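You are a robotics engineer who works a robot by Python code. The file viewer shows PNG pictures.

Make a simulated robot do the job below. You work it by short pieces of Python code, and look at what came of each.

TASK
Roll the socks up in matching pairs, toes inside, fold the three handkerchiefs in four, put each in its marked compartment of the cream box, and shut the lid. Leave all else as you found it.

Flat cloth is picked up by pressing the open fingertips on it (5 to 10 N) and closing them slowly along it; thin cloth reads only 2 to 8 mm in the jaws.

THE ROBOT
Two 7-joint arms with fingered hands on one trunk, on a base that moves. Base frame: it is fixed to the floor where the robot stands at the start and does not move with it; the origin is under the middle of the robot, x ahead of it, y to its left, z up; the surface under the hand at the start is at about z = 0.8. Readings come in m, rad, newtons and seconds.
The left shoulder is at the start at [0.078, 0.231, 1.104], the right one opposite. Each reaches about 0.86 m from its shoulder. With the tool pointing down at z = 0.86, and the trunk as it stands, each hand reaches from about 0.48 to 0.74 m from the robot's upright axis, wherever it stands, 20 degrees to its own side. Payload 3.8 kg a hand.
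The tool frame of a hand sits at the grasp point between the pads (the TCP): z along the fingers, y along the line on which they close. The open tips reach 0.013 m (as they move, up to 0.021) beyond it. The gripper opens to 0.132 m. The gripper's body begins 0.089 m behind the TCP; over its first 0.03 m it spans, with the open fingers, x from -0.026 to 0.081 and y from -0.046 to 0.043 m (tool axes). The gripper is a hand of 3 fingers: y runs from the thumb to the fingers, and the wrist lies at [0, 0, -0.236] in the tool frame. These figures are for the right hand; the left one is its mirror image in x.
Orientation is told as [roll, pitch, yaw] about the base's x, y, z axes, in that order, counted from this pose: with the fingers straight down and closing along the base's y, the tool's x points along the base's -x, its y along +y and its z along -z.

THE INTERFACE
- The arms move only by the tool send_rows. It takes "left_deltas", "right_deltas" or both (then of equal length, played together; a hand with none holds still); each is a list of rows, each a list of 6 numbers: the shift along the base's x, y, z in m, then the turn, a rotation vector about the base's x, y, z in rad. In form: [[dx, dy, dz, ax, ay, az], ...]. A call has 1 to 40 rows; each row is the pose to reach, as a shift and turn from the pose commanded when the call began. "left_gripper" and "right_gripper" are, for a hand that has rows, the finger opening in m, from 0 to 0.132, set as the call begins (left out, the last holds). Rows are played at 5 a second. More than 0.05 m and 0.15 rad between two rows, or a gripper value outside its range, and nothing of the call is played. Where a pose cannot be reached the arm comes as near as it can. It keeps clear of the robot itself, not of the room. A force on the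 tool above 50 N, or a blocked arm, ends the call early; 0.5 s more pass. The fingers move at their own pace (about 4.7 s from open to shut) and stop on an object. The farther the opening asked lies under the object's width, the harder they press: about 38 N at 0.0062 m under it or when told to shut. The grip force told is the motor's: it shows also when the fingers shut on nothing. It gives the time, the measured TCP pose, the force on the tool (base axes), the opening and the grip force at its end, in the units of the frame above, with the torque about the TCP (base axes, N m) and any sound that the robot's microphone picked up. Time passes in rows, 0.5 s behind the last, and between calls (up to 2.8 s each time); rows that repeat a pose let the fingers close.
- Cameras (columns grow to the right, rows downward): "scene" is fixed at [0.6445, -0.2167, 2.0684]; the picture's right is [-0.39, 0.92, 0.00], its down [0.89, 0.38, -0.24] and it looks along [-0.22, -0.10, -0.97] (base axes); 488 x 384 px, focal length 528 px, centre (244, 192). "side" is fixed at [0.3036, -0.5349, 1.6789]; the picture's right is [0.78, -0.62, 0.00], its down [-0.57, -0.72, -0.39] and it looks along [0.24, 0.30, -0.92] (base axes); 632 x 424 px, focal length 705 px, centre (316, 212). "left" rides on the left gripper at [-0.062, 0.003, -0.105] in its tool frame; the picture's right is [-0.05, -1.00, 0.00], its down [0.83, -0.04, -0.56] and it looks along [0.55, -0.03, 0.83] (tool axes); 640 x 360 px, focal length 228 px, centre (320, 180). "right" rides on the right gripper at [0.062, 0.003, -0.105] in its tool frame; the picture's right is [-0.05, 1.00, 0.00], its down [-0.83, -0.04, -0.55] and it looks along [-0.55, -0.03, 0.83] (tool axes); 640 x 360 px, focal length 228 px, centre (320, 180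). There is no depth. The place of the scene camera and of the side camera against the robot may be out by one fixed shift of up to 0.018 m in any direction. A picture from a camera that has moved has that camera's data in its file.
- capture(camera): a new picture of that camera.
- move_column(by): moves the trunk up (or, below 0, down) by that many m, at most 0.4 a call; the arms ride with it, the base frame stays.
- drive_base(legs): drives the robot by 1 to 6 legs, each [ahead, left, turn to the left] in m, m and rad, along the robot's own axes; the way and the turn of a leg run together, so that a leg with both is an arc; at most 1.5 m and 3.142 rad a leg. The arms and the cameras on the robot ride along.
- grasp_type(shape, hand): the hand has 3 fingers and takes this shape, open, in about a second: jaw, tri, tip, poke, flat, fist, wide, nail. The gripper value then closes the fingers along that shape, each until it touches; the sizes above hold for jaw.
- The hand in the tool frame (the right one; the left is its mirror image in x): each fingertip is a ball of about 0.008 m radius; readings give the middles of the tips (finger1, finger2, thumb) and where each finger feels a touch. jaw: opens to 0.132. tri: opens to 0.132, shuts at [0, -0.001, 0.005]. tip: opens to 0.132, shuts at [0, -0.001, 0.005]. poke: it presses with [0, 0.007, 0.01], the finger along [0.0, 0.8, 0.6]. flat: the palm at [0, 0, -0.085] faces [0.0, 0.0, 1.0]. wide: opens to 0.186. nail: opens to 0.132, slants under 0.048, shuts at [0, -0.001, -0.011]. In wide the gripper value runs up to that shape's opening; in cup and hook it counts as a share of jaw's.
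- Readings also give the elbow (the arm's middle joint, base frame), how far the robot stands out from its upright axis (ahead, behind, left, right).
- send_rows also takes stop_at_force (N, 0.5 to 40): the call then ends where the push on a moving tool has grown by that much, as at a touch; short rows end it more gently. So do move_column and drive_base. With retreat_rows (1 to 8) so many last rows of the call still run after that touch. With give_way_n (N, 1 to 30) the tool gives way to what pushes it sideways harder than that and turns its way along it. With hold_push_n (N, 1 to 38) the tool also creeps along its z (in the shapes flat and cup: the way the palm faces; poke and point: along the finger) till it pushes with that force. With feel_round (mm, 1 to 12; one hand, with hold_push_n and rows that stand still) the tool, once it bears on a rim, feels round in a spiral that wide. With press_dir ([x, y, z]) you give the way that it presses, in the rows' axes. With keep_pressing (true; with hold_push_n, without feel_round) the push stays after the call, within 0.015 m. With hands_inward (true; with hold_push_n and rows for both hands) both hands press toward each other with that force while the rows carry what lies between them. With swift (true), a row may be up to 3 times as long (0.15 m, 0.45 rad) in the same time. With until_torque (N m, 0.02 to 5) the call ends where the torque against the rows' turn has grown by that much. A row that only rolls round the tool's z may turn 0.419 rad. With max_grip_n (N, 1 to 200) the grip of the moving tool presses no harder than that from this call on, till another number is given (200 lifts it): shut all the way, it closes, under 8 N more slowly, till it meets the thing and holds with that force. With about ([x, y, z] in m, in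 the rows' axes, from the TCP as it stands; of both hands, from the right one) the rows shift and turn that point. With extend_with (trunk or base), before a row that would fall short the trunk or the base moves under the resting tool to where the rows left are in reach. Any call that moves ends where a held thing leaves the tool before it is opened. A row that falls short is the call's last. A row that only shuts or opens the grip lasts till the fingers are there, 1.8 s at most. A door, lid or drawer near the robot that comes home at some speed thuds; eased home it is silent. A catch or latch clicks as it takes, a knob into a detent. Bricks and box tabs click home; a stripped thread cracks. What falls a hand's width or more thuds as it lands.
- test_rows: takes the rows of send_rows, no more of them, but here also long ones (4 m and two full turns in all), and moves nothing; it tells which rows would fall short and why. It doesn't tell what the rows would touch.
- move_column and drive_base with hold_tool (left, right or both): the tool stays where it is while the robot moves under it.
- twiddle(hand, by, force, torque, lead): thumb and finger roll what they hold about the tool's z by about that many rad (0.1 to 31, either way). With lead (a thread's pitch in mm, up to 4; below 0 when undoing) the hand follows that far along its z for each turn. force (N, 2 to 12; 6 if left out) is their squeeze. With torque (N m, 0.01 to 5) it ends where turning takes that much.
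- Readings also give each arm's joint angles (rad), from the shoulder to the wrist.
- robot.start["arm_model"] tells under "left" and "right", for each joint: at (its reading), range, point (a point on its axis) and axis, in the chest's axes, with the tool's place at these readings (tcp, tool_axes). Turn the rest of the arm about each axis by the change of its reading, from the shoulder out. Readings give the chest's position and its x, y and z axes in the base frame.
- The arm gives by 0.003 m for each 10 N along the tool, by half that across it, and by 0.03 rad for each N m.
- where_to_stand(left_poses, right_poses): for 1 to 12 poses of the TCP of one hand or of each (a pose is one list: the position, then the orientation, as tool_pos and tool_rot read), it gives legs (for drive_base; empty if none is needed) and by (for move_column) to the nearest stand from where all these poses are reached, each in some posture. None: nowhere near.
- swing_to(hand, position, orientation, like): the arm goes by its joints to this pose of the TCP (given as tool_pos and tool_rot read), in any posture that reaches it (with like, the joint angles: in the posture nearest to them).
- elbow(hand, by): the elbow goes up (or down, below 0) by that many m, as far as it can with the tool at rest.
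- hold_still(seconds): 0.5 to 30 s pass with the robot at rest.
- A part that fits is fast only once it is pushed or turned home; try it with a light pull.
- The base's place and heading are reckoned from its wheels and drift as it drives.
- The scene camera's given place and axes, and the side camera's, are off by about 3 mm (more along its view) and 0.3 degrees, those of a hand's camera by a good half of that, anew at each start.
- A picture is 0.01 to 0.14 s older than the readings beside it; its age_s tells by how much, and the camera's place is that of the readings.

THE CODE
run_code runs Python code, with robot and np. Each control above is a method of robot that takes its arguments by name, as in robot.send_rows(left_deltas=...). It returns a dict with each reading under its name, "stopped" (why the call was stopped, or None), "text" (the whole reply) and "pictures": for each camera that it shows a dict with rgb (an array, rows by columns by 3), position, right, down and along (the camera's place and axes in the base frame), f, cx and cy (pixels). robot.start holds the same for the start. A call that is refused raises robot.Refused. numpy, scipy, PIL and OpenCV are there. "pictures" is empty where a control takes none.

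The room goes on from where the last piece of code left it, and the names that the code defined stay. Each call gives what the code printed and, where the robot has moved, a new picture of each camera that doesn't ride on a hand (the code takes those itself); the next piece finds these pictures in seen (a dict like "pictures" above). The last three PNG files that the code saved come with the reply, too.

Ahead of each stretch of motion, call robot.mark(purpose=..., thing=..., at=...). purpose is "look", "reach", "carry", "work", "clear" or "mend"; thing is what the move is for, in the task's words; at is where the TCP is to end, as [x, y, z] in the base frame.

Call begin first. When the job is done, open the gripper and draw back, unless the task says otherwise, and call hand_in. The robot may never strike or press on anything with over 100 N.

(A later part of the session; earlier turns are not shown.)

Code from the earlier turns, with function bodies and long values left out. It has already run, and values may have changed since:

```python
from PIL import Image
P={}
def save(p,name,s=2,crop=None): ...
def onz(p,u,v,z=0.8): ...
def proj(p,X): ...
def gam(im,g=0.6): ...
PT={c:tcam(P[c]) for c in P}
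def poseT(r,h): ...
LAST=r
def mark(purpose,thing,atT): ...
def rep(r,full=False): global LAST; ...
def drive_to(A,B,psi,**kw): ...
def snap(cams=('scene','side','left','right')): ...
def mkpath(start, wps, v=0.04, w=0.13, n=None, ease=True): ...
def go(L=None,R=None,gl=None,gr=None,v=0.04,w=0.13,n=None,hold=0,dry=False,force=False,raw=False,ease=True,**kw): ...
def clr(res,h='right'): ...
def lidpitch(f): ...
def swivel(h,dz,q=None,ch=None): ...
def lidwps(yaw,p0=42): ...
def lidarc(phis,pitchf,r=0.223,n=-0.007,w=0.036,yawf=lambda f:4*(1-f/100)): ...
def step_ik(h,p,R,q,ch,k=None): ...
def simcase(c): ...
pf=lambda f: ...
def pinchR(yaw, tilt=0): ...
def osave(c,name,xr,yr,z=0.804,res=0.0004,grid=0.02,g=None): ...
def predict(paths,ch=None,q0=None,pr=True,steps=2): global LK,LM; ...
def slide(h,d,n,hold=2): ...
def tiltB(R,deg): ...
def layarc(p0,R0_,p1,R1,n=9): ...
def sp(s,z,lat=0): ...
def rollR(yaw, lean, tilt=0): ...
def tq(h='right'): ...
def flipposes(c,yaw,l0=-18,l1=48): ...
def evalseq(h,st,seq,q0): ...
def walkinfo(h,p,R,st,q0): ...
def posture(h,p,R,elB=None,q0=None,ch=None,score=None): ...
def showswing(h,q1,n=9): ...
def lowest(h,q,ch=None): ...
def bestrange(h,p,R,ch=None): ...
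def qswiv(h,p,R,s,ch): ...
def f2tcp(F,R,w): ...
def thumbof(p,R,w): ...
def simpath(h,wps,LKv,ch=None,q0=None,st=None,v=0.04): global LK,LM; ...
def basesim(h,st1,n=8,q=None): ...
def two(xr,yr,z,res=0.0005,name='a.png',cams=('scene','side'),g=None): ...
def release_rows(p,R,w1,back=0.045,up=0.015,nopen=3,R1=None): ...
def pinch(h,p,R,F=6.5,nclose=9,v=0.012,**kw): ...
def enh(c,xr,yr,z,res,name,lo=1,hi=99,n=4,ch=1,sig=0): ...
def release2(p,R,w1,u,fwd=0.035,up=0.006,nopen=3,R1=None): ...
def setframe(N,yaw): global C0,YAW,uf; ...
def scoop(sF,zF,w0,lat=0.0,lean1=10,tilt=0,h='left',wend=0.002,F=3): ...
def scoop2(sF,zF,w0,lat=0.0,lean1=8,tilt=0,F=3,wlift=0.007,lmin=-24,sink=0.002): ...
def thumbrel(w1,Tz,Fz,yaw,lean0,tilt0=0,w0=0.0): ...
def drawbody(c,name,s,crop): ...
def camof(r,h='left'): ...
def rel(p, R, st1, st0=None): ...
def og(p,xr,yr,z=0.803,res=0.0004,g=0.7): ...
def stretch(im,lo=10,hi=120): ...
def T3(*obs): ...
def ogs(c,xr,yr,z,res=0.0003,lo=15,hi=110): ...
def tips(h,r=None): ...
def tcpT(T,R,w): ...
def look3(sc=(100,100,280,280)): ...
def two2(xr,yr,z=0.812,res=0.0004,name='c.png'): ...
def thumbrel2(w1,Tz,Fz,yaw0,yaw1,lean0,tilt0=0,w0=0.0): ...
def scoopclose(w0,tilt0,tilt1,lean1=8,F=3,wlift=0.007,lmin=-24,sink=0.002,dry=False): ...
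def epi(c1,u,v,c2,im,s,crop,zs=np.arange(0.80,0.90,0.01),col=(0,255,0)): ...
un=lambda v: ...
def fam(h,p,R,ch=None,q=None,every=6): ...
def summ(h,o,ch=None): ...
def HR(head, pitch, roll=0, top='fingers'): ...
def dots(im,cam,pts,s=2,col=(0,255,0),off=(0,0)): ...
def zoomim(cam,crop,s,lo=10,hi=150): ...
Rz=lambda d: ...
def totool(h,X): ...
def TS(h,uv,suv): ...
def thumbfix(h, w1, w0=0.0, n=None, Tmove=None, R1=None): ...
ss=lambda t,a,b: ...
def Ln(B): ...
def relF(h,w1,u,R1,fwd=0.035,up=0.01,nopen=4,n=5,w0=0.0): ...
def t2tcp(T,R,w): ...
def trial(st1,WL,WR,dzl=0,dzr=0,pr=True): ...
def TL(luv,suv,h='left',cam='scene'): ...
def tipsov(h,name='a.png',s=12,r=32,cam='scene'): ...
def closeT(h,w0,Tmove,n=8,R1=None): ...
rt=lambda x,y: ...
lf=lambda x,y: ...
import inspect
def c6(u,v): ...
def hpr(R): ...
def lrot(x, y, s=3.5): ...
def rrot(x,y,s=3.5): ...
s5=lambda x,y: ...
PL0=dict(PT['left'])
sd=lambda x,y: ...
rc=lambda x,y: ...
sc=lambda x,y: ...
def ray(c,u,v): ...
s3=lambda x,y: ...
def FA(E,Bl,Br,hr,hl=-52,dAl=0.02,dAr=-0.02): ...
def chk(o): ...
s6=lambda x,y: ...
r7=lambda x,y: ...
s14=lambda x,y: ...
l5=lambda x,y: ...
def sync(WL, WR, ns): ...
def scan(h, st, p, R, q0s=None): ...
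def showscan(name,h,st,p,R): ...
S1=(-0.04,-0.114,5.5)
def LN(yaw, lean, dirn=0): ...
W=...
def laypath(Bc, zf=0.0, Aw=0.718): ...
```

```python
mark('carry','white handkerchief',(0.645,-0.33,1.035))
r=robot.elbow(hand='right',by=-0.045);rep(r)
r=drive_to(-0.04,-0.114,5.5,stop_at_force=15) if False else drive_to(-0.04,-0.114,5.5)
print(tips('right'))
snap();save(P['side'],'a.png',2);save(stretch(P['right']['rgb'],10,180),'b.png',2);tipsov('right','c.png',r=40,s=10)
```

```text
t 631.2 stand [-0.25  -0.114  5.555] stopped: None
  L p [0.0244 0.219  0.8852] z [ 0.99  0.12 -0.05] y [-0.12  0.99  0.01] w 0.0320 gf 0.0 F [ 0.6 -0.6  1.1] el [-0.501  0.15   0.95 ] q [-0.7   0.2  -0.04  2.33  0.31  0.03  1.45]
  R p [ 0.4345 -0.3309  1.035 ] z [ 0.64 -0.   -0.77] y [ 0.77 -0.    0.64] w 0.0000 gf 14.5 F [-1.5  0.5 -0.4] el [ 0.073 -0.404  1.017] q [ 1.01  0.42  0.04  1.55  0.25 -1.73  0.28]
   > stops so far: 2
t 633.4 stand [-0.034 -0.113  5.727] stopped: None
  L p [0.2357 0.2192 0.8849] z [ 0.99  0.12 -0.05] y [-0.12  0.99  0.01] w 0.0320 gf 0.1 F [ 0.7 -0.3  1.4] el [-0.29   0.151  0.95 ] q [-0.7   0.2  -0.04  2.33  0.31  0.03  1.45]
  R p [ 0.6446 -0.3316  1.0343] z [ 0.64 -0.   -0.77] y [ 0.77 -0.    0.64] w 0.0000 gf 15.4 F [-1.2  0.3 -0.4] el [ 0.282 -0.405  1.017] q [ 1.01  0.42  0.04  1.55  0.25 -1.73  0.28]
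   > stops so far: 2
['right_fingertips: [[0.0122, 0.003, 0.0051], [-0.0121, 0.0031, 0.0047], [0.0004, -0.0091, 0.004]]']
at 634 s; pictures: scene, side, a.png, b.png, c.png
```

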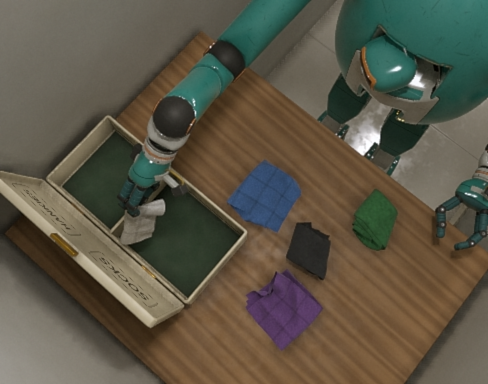

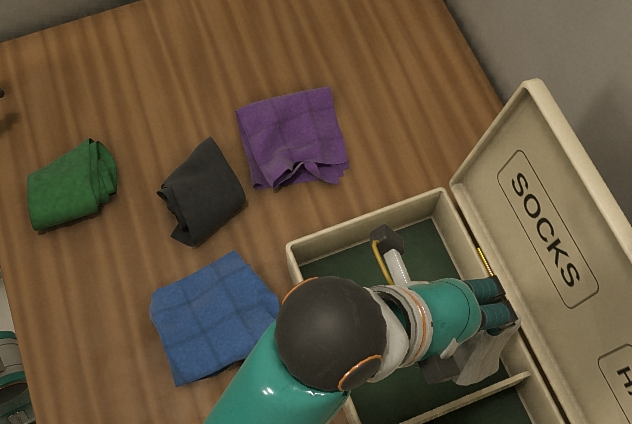

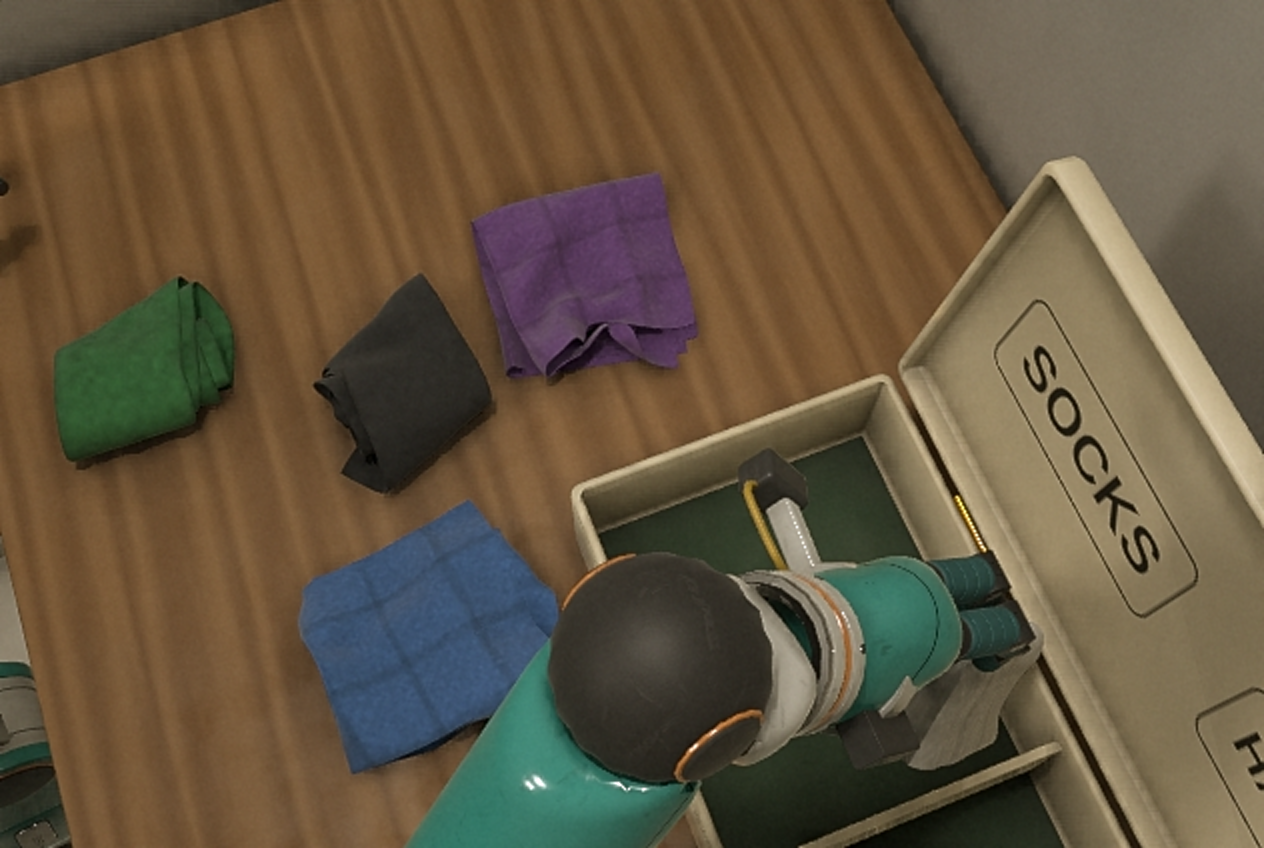

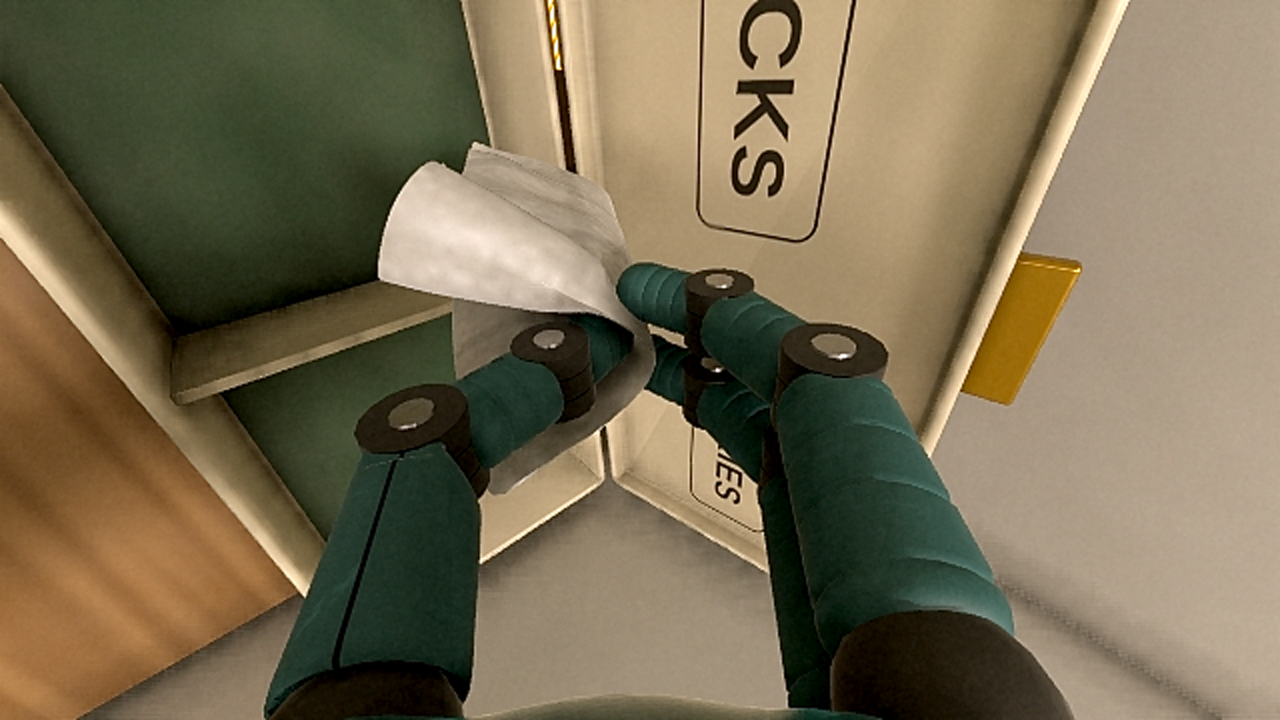

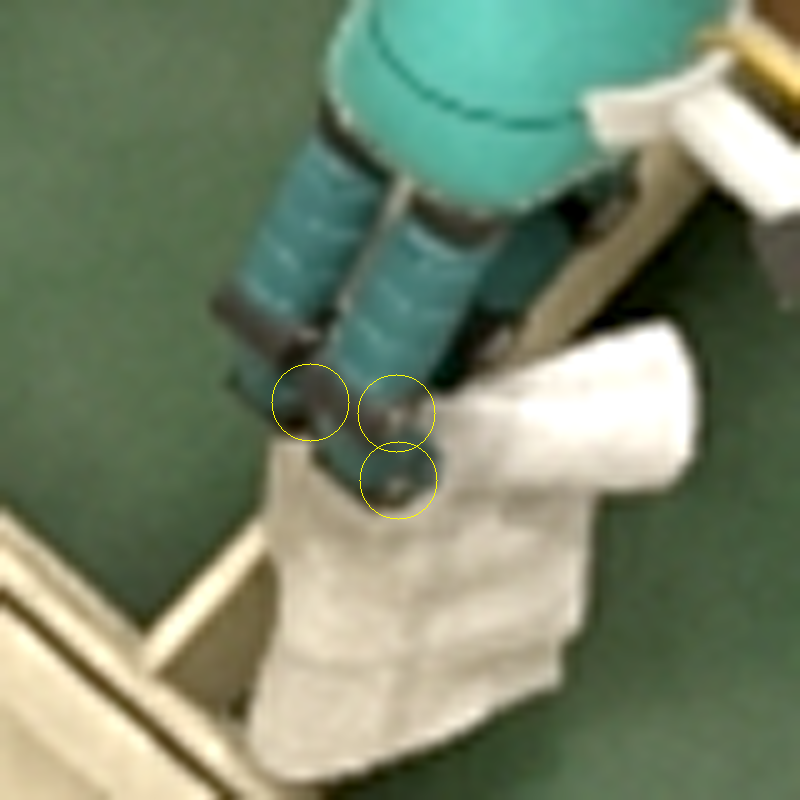

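```python
snap()
p,R=poseT(LAST,'right');c=proj(PT['scene'],p).astype(int);x0,y0=c[0]-40,c[1]-40
sc=lambda x,y:(x0+(x+.5)/10-.5,y0+(y+.5)/10-.5)
print('divider near top',onz(PT['right'],178/2,401/2,0.886).round(4),onz(PT['right'],178/2,401/2,0.876).round(4),'foot',onz(PT['right'],176/2,335/2,0.806).round(4))
print('far right rim',onz(PT['right'],604/2,482/2,0.886).round(4),'far floor edge',onz(PT['right'],485/2,110/2,0.806).round(4),'near floor edge',onz(PT['right'],60/2,175/2,0.806).round(4),'near rim outer',onz(PT['right'],100/2,360/2,0.886).round(4))
for a,b in (((472,143),(560,685)),((600,185),(290,778)),((432,162),(690,470)),((380,278),(665,322))): TL((a[0]/2,a[1]/2),sc(*b),'right')
Image.fromarray(ogs('scene',(0.49,0.78),(-0.61,-0.11),0.886,0.0005,10,200)).save('a.png')
save(P['side'],'b.png',5,(400,270,580,424))
```

```text
divider near top [ 0.5247 -0.3757  0.886 ] [ 0.5223 -0.3802  0.876 ] foot [ 0.5215 -0.3777  0.806 ]
far right rim [ 0.7125 -0.5704  0.886 ] far floor edge [ 0.7121 -0.2951  0.806 ] near floor edge [ 0.5216 -0.2996  0.806 ] near rim outer [ 0.5147 -0.3511  0.886 ]
[ 0.6587 -0.2969  0.9104] [-0.6 -1.1] tool [ 0.035  -0.0687  0.1039]
[ 0.7117 -0.3232  0.925 ] [0.1 0.5] tool [ 0.009  -0.0186  0.1269]
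[ 0.6105 -0.2839  1.011 ] [-3.9 -6.3] tool [ 0.0475 -0.0413 -0.0042]
[ 0.5915 -0.3012  1.0279] [0.1 0.9] tool [ 0.0301 -0.045  -0.0293]
at 635 s; pictures: a.png, b.png
```

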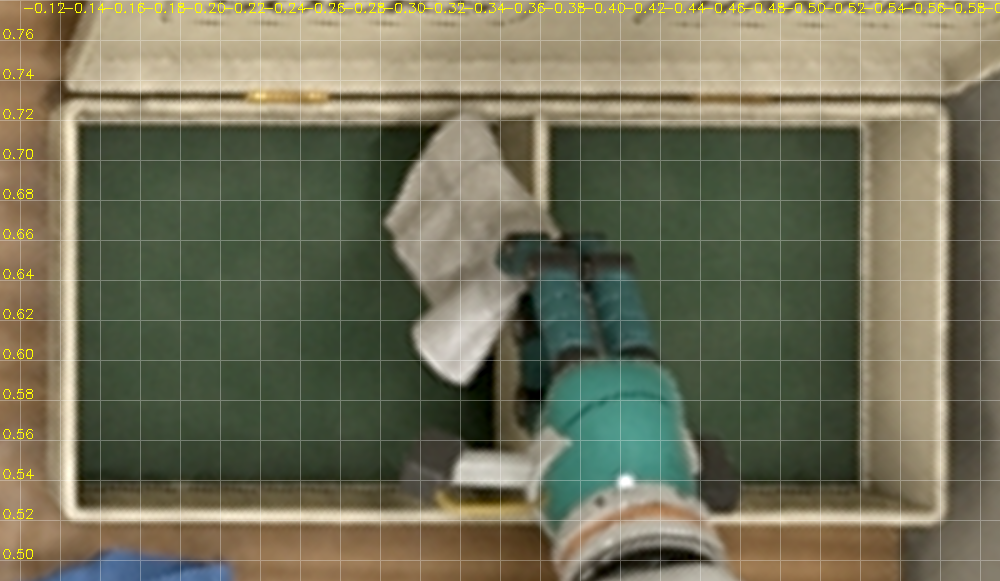

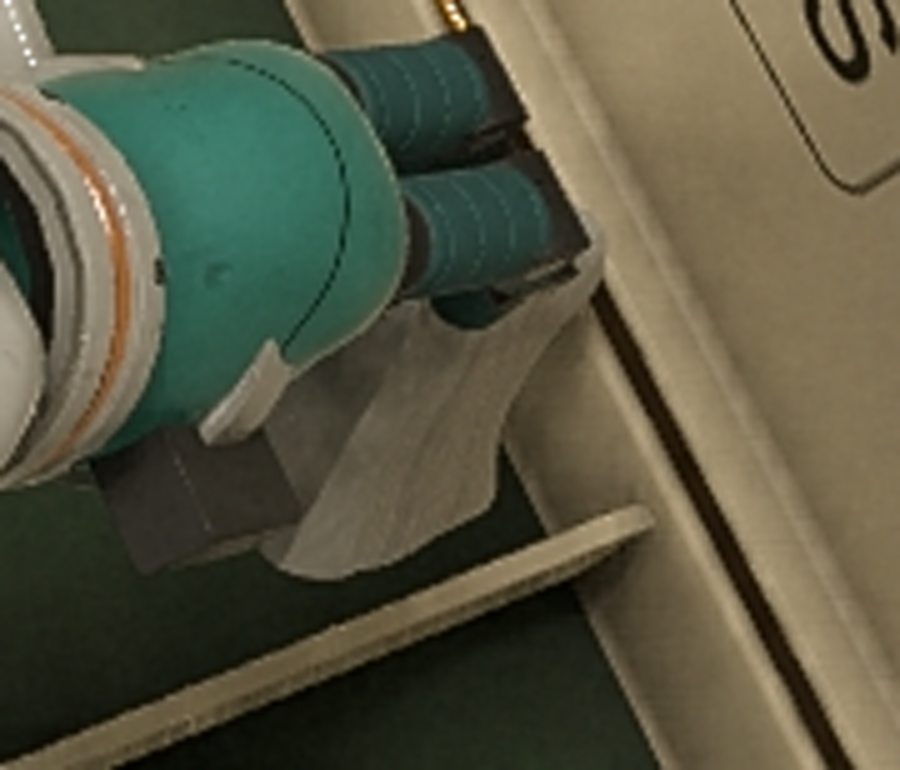

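```python
Bc=-0.478
W=[((0.636,-0.42,1.03),HR(0,36)),((0.632,-0.472,1.005),HR(0,32)),((0.645,Bc,0.968),HR(0,29)),((0.672,Bc,0.938),HR(0,27))]
mark('carry','white handkerchief',(0.588,Bc,0.826))
r=go(R=W,v=0.02);print(tips('right'))
snap();Image.fromarray(ogs('scene',(0.49,0.78),(-0.61,-0.31),0.83,0.0003,10,200)).save('a.png');save(stretch(P['right']['rgb'],10,180),'b.png',2)
```

```text
pred right 13 rows; err 0.000 wallL 0.614 wallR 0.061 back 0.231 table 0.145 box 0.061 atlim [] el [ 0.284 -0.456  1.047] q [ 1.04  0.6   0.16  1.03  0.4  -1.54 -0.03]
t 637.8 stand [-0.034 -0.113  5.727] stopped: None
  L p [0.2355 0.2193 0.8853] z [ 0.99  0.12 -0.05] y [-0.12  0.99  0.01] w 0.0320 gf 0.2 F [ 0.6 -0.6  1.2] el [-0.29   0.15   0.949] q [-0.7   0.2  -0.04  2.33  0.31  0.03  1.45]
  R p [ 0.6712 -0.4781  0.9388] z [ 0.46 -0.   -0.89] y [0.89 0.   0.46] w 0.0000 gf 14.5 F [-1.2  0.4 -0.2] el [ 0.283 -0.458  1.046] q [ 1.03  0.6   0.16  1.03  0.4  -1.54 -0.03]
   > right joints allow a turn about the tool's z of: [3.665, -3.316]
   > stops so far: 2
['right_fingertips: [[0.0122, 0.003, 0.0051], [-0.0121, 0.0031, 0.0047], [0.0004, -0.0091, 0.004]]']
at 639 s; pictures: scene, side, a.png, b.png
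```

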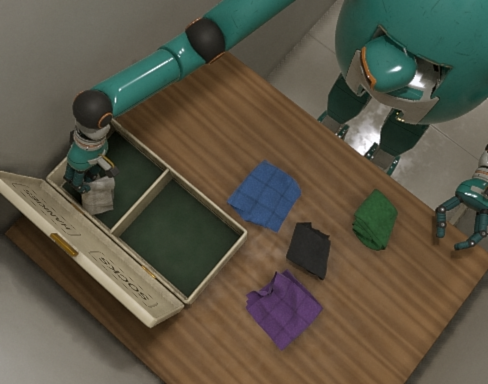

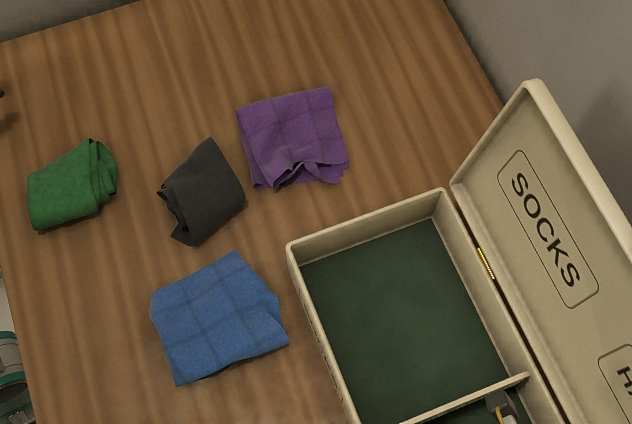

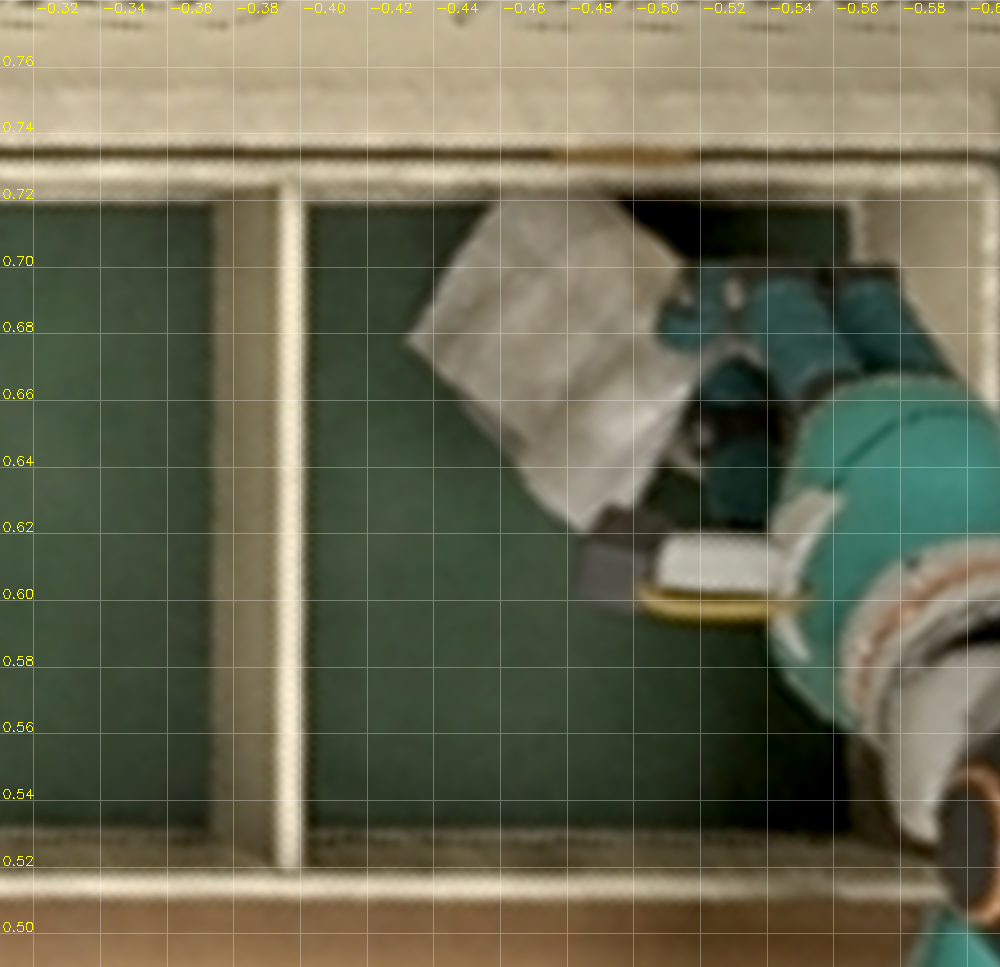

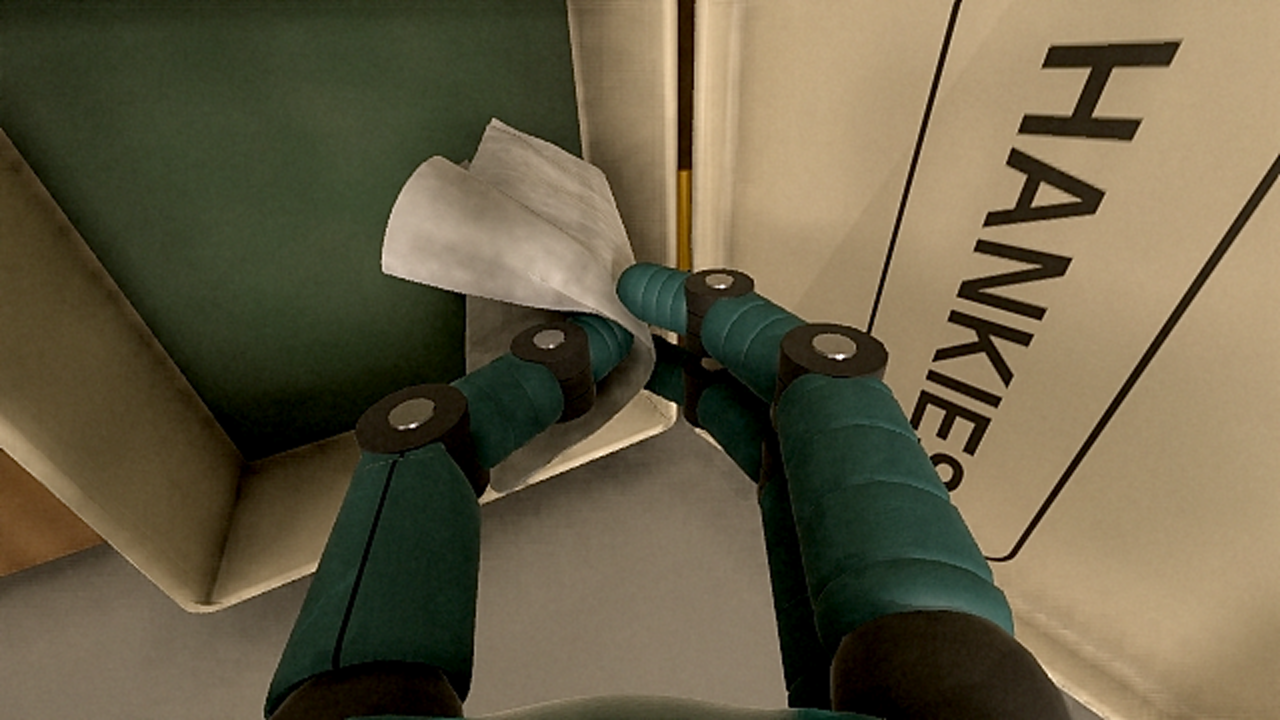

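```python
W=[((0.664,Bc,0.925),HR(0,27)),((0.632,Bc,0.90),HR(0,23)),((0.606,Bc,0.868),HR(0,17)),((0.594,Bc,0.845),HR(0,11)),((0.590,Bc,0.829),HR(0,7))]
r=go(R=W,v=0.014,force=True);print(tips('right'))
snap();Image.fromarray(ogs('scene',(0.49,0.78),(-0.61,-0.31),0.82,0.0003,10,200)).save('a.png');save(stretch(P['right']['rgb'],10,180),'b.png',2)
```

```text
pred right 11 rows; err 0.000 wallL 0.703 wallR 0.069 back 0.235 table 0.089 box 0.003 atlim [] el [ 0.267 -0.456  1.016] q [ 0.94  0.56  0.11  0.95  0.41 -1.7  -0.03]
t 641.2 stand [-0.034 -0.113  5.727] stopped: None
  L p [0.2354 0.2193 0.8852] z [ 0.99  0.12 -0.05] y [-0.12  0.99  0.01] w 0.0320 gf 0.0 F [ 0.6 -0.5  1.2] el [-0.29   0.15   0.949] q [-0.7   0.2  -0.04  2.33  0.31  0.03  1.45]
  R p [ 0.5898 -0.4776  0.8297] z [ 0.12 -0.   -0.99] y [ 0.99 -0.    0.12] w 0.0000 gf 14.9 F [-0.4  0.5  0.3] el [ 0.268 -0.456  1.018] q [ 0.94  0.56  0.1   0.94  0.41 -1.7  -0.03]
   > right joints allow a turn about the tool's z of: [3.491, -3.142]
   > stops so far: 2
['right_fingertips: [[0.0122, 0.003, 0.0051], [-0.0121, 0.0031, 0.0047], [0.0004, -0.0091, 0.004]]']
at 641 s; pictures: scene, side, a.png, b.png
```

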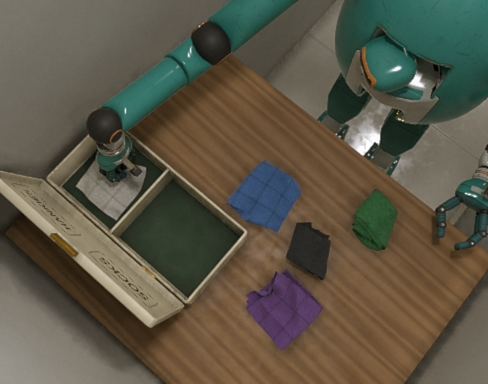

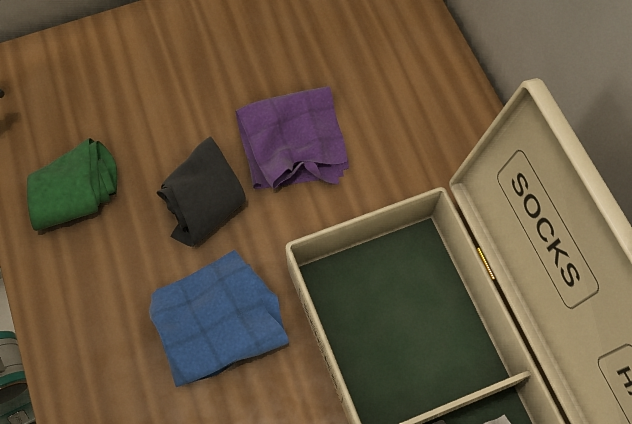

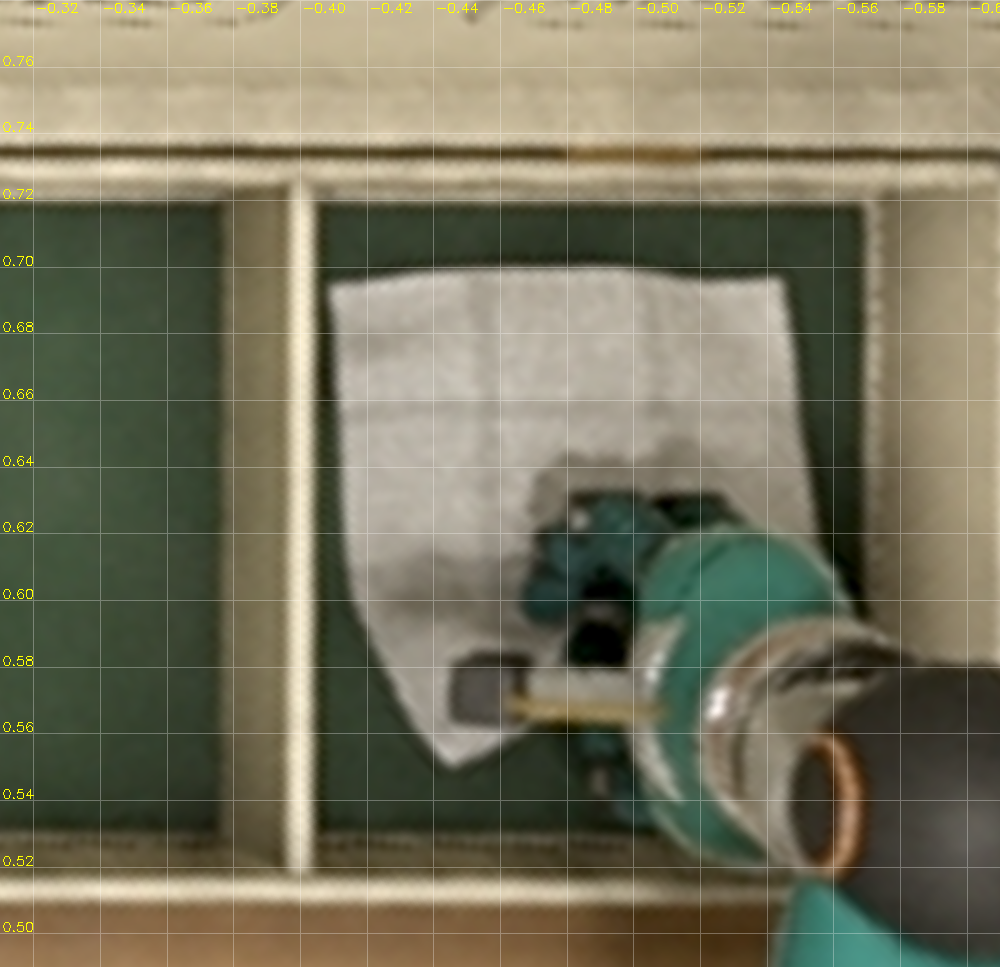

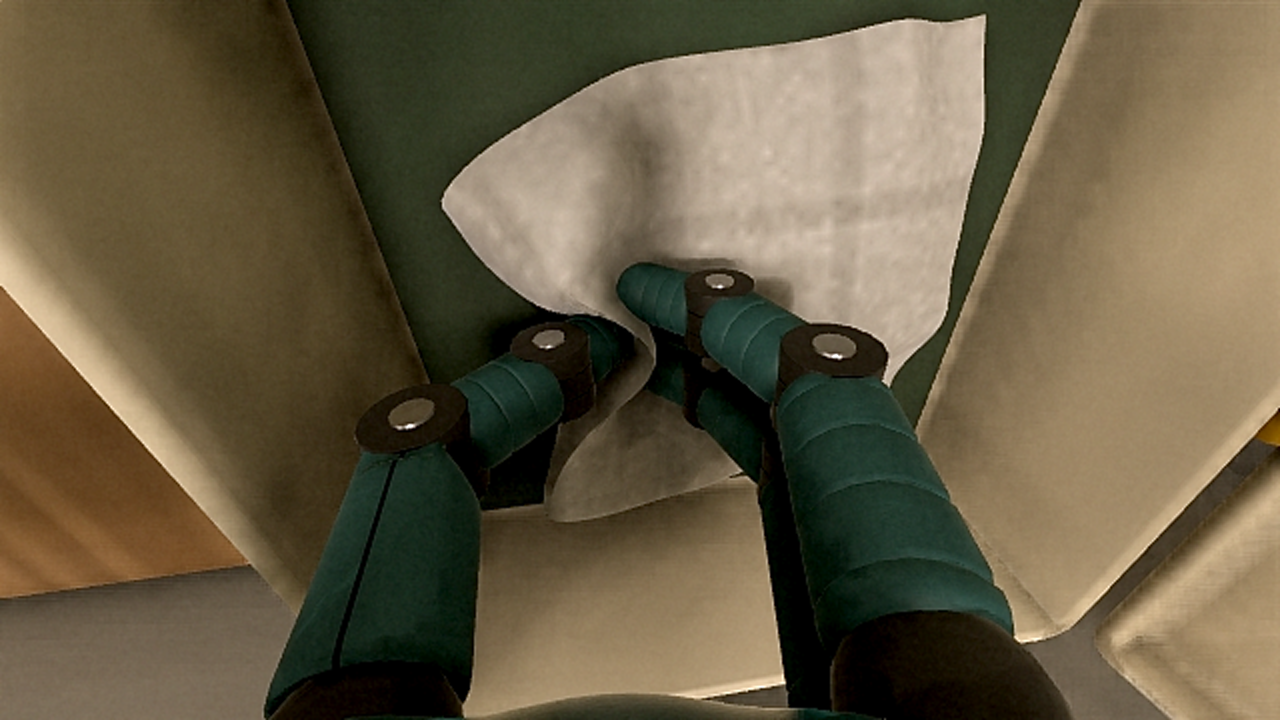

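```python
rows=thumbfix('right',0.026,n=5,Tmove=lambda t:np.array([-0.003,0,0.002])*t)
rows+=mkpath(rows[-1],[(rows[-1][0]+[0.0,0,0.035],HR(0,7)),((0.60,-0.45,0.93),HR(0,14))],0.02,0.1)
mark('clear','white handkerchief',rows[-1][0])
r=go(R=rows,raw=True,gr=0.026,force=True)
snap();Image.fromarray(ogs('scene',(0.49,0.78),(-0.61,-0.31),0.82,0.0003,10,200)).save('a.png');save(stretch(P['right']['rgb'],10,180),'b.png',2);save(stretch(P['left']['rgb'],10,200),'c.png',4,(340,40,640,200))
```

```text
pred right 12 rows; err 0.000 wallL 0.700 wallR 0.073 back 0.266 table 0.091 box 0.005 atlim [] el [ 0.274 -0.456  1.028] q [ 0.98  0.58  0.13  1.22  0.42 -1.87  0.06]
t 644.0 stand [-0.034 -0.113  5.727] stopped: None
  L p [0.2355 0.2193 0.8851] z [ 0.99  0.12 -0.05] y [-0.12  0.99  0.01] w 0.0320 gf 0.1 F [ 0.7 -0.6  1.2] el [-0.29   0.15   0.949] q [-0.7   0.2  -0.04  2.33  0.31  0.03  1.45]
  R p [ 0.6    -0.4501  0.9296] z [ 0.24  0.   -0.97] y [ 0.97 -0.    0.24] w 0.0262 gf 0.0 F [-0.6  0.5  0. ] el [ 0.274 -0.456  1.028] q [ 0.97  0.58  0.13  1.22  0.42 -1.87  0.06]
   > right joints allow a turn about the tool's z of: [3.665, -3.316]
   > stops so far: 2
at 644 s; pictures: scene, side, a.png, b.png, c.png
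```

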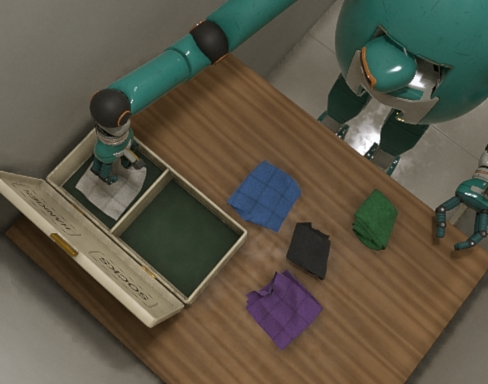

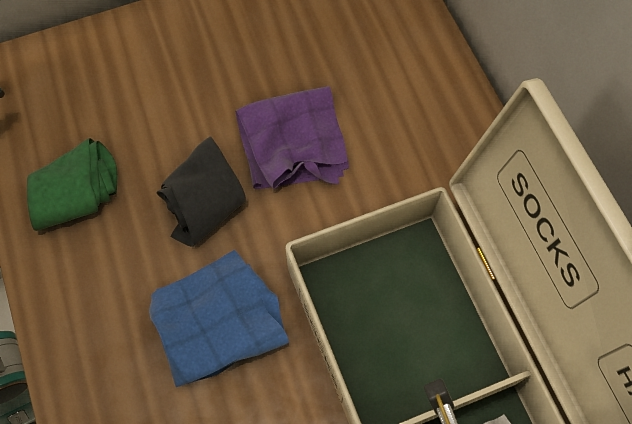

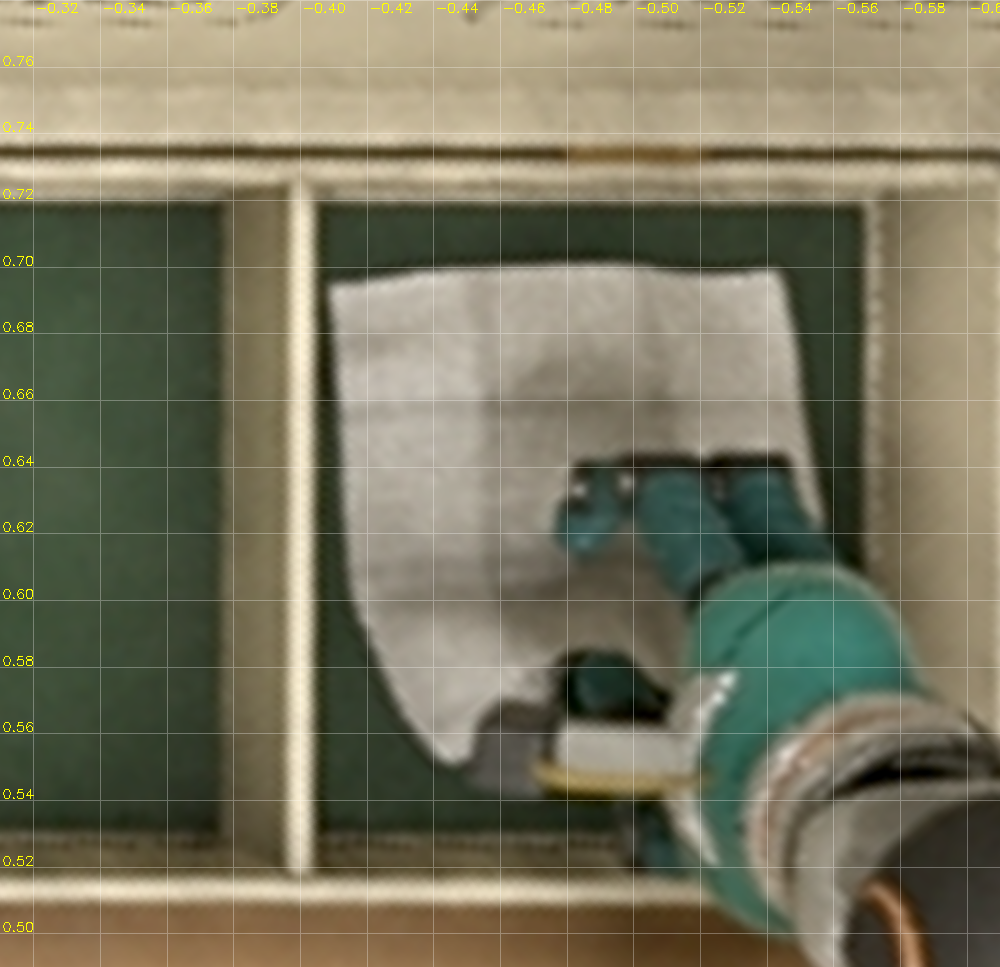

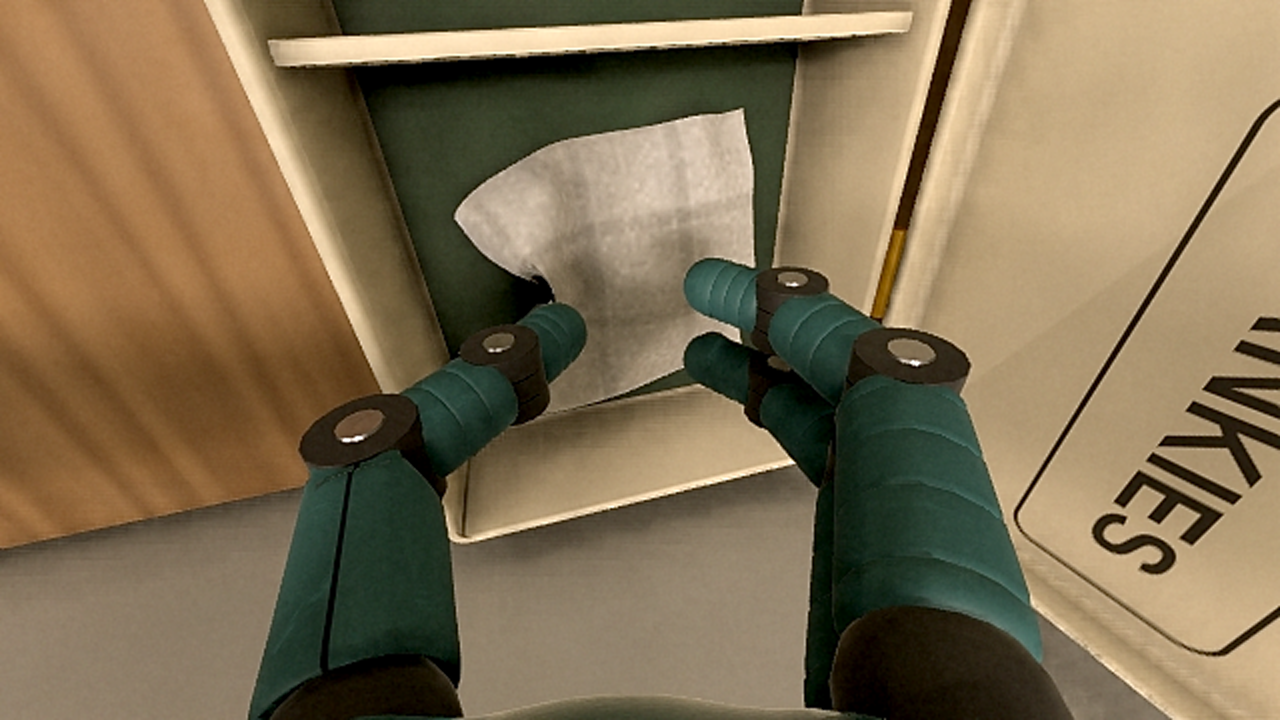

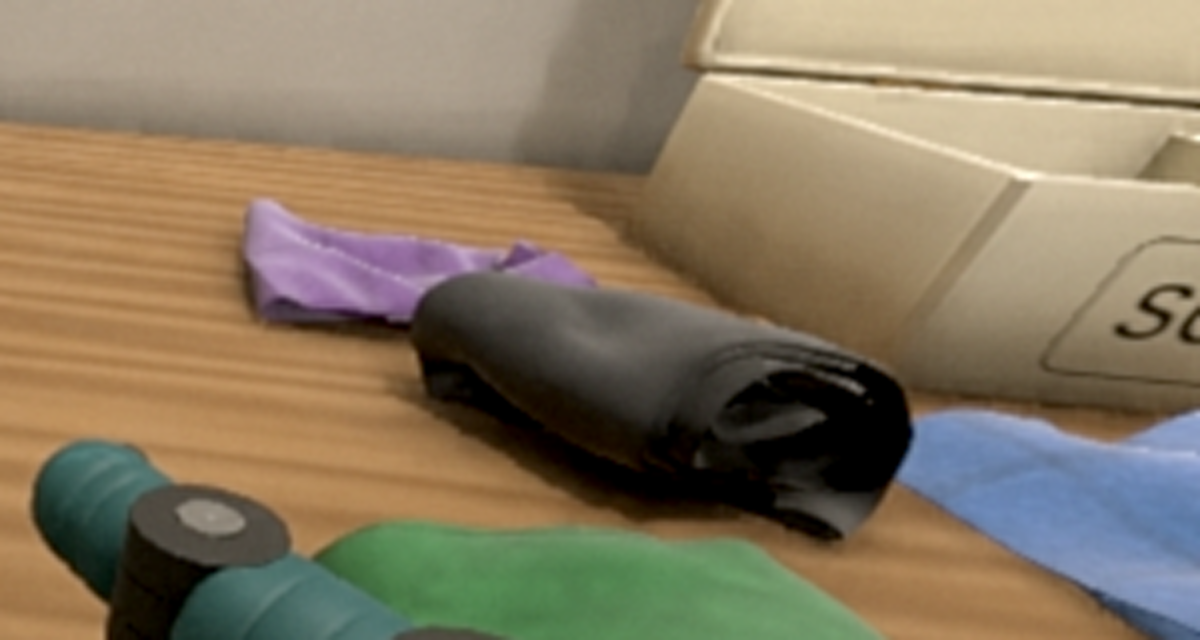

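```python
two((0.30,0.52),(-0.28,-0.06),0.815,0.0003,'a.png')
save(gam(P['left']['rgb'],0.8),'b.png',6,(450,90,640,250))
save(gam(PL0['rgb'],0.8),'c.png',6,(270,0,430,160))
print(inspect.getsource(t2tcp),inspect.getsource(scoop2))
```

```text
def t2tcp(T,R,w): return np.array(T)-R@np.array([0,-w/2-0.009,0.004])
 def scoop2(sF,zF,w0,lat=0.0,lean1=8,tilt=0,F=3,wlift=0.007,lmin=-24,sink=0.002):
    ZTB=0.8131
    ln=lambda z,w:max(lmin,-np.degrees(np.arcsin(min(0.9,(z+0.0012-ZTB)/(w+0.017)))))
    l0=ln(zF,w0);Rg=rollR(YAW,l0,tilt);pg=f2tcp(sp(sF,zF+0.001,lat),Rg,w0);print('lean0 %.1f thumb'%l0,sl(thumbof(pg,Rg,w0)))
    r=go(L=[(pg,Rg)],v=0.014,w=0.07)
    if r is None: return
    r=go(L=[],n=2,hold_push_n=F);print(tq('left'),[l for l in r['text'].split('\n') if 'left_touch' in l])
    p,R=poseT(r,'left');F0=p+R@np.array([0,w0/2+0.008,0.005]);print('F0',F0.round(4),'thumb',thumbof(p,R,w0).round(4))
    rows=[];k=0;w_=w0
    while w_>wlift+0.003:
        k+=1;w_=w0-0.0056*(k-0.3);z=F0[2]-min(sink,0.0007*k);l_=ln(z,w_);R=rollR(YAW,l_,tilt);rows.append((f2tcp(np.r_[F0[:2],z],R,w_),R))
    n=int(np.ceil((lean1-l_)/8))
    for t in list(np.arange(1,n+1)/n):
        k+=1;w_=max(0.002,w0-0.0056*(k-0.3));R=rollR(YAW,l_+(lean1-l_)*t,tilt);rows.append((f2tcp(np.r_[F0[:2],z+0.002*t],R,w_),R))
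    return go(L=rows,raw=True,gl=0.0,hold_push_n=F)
at 644 s; pictures: a.png, b.png, c.png
```

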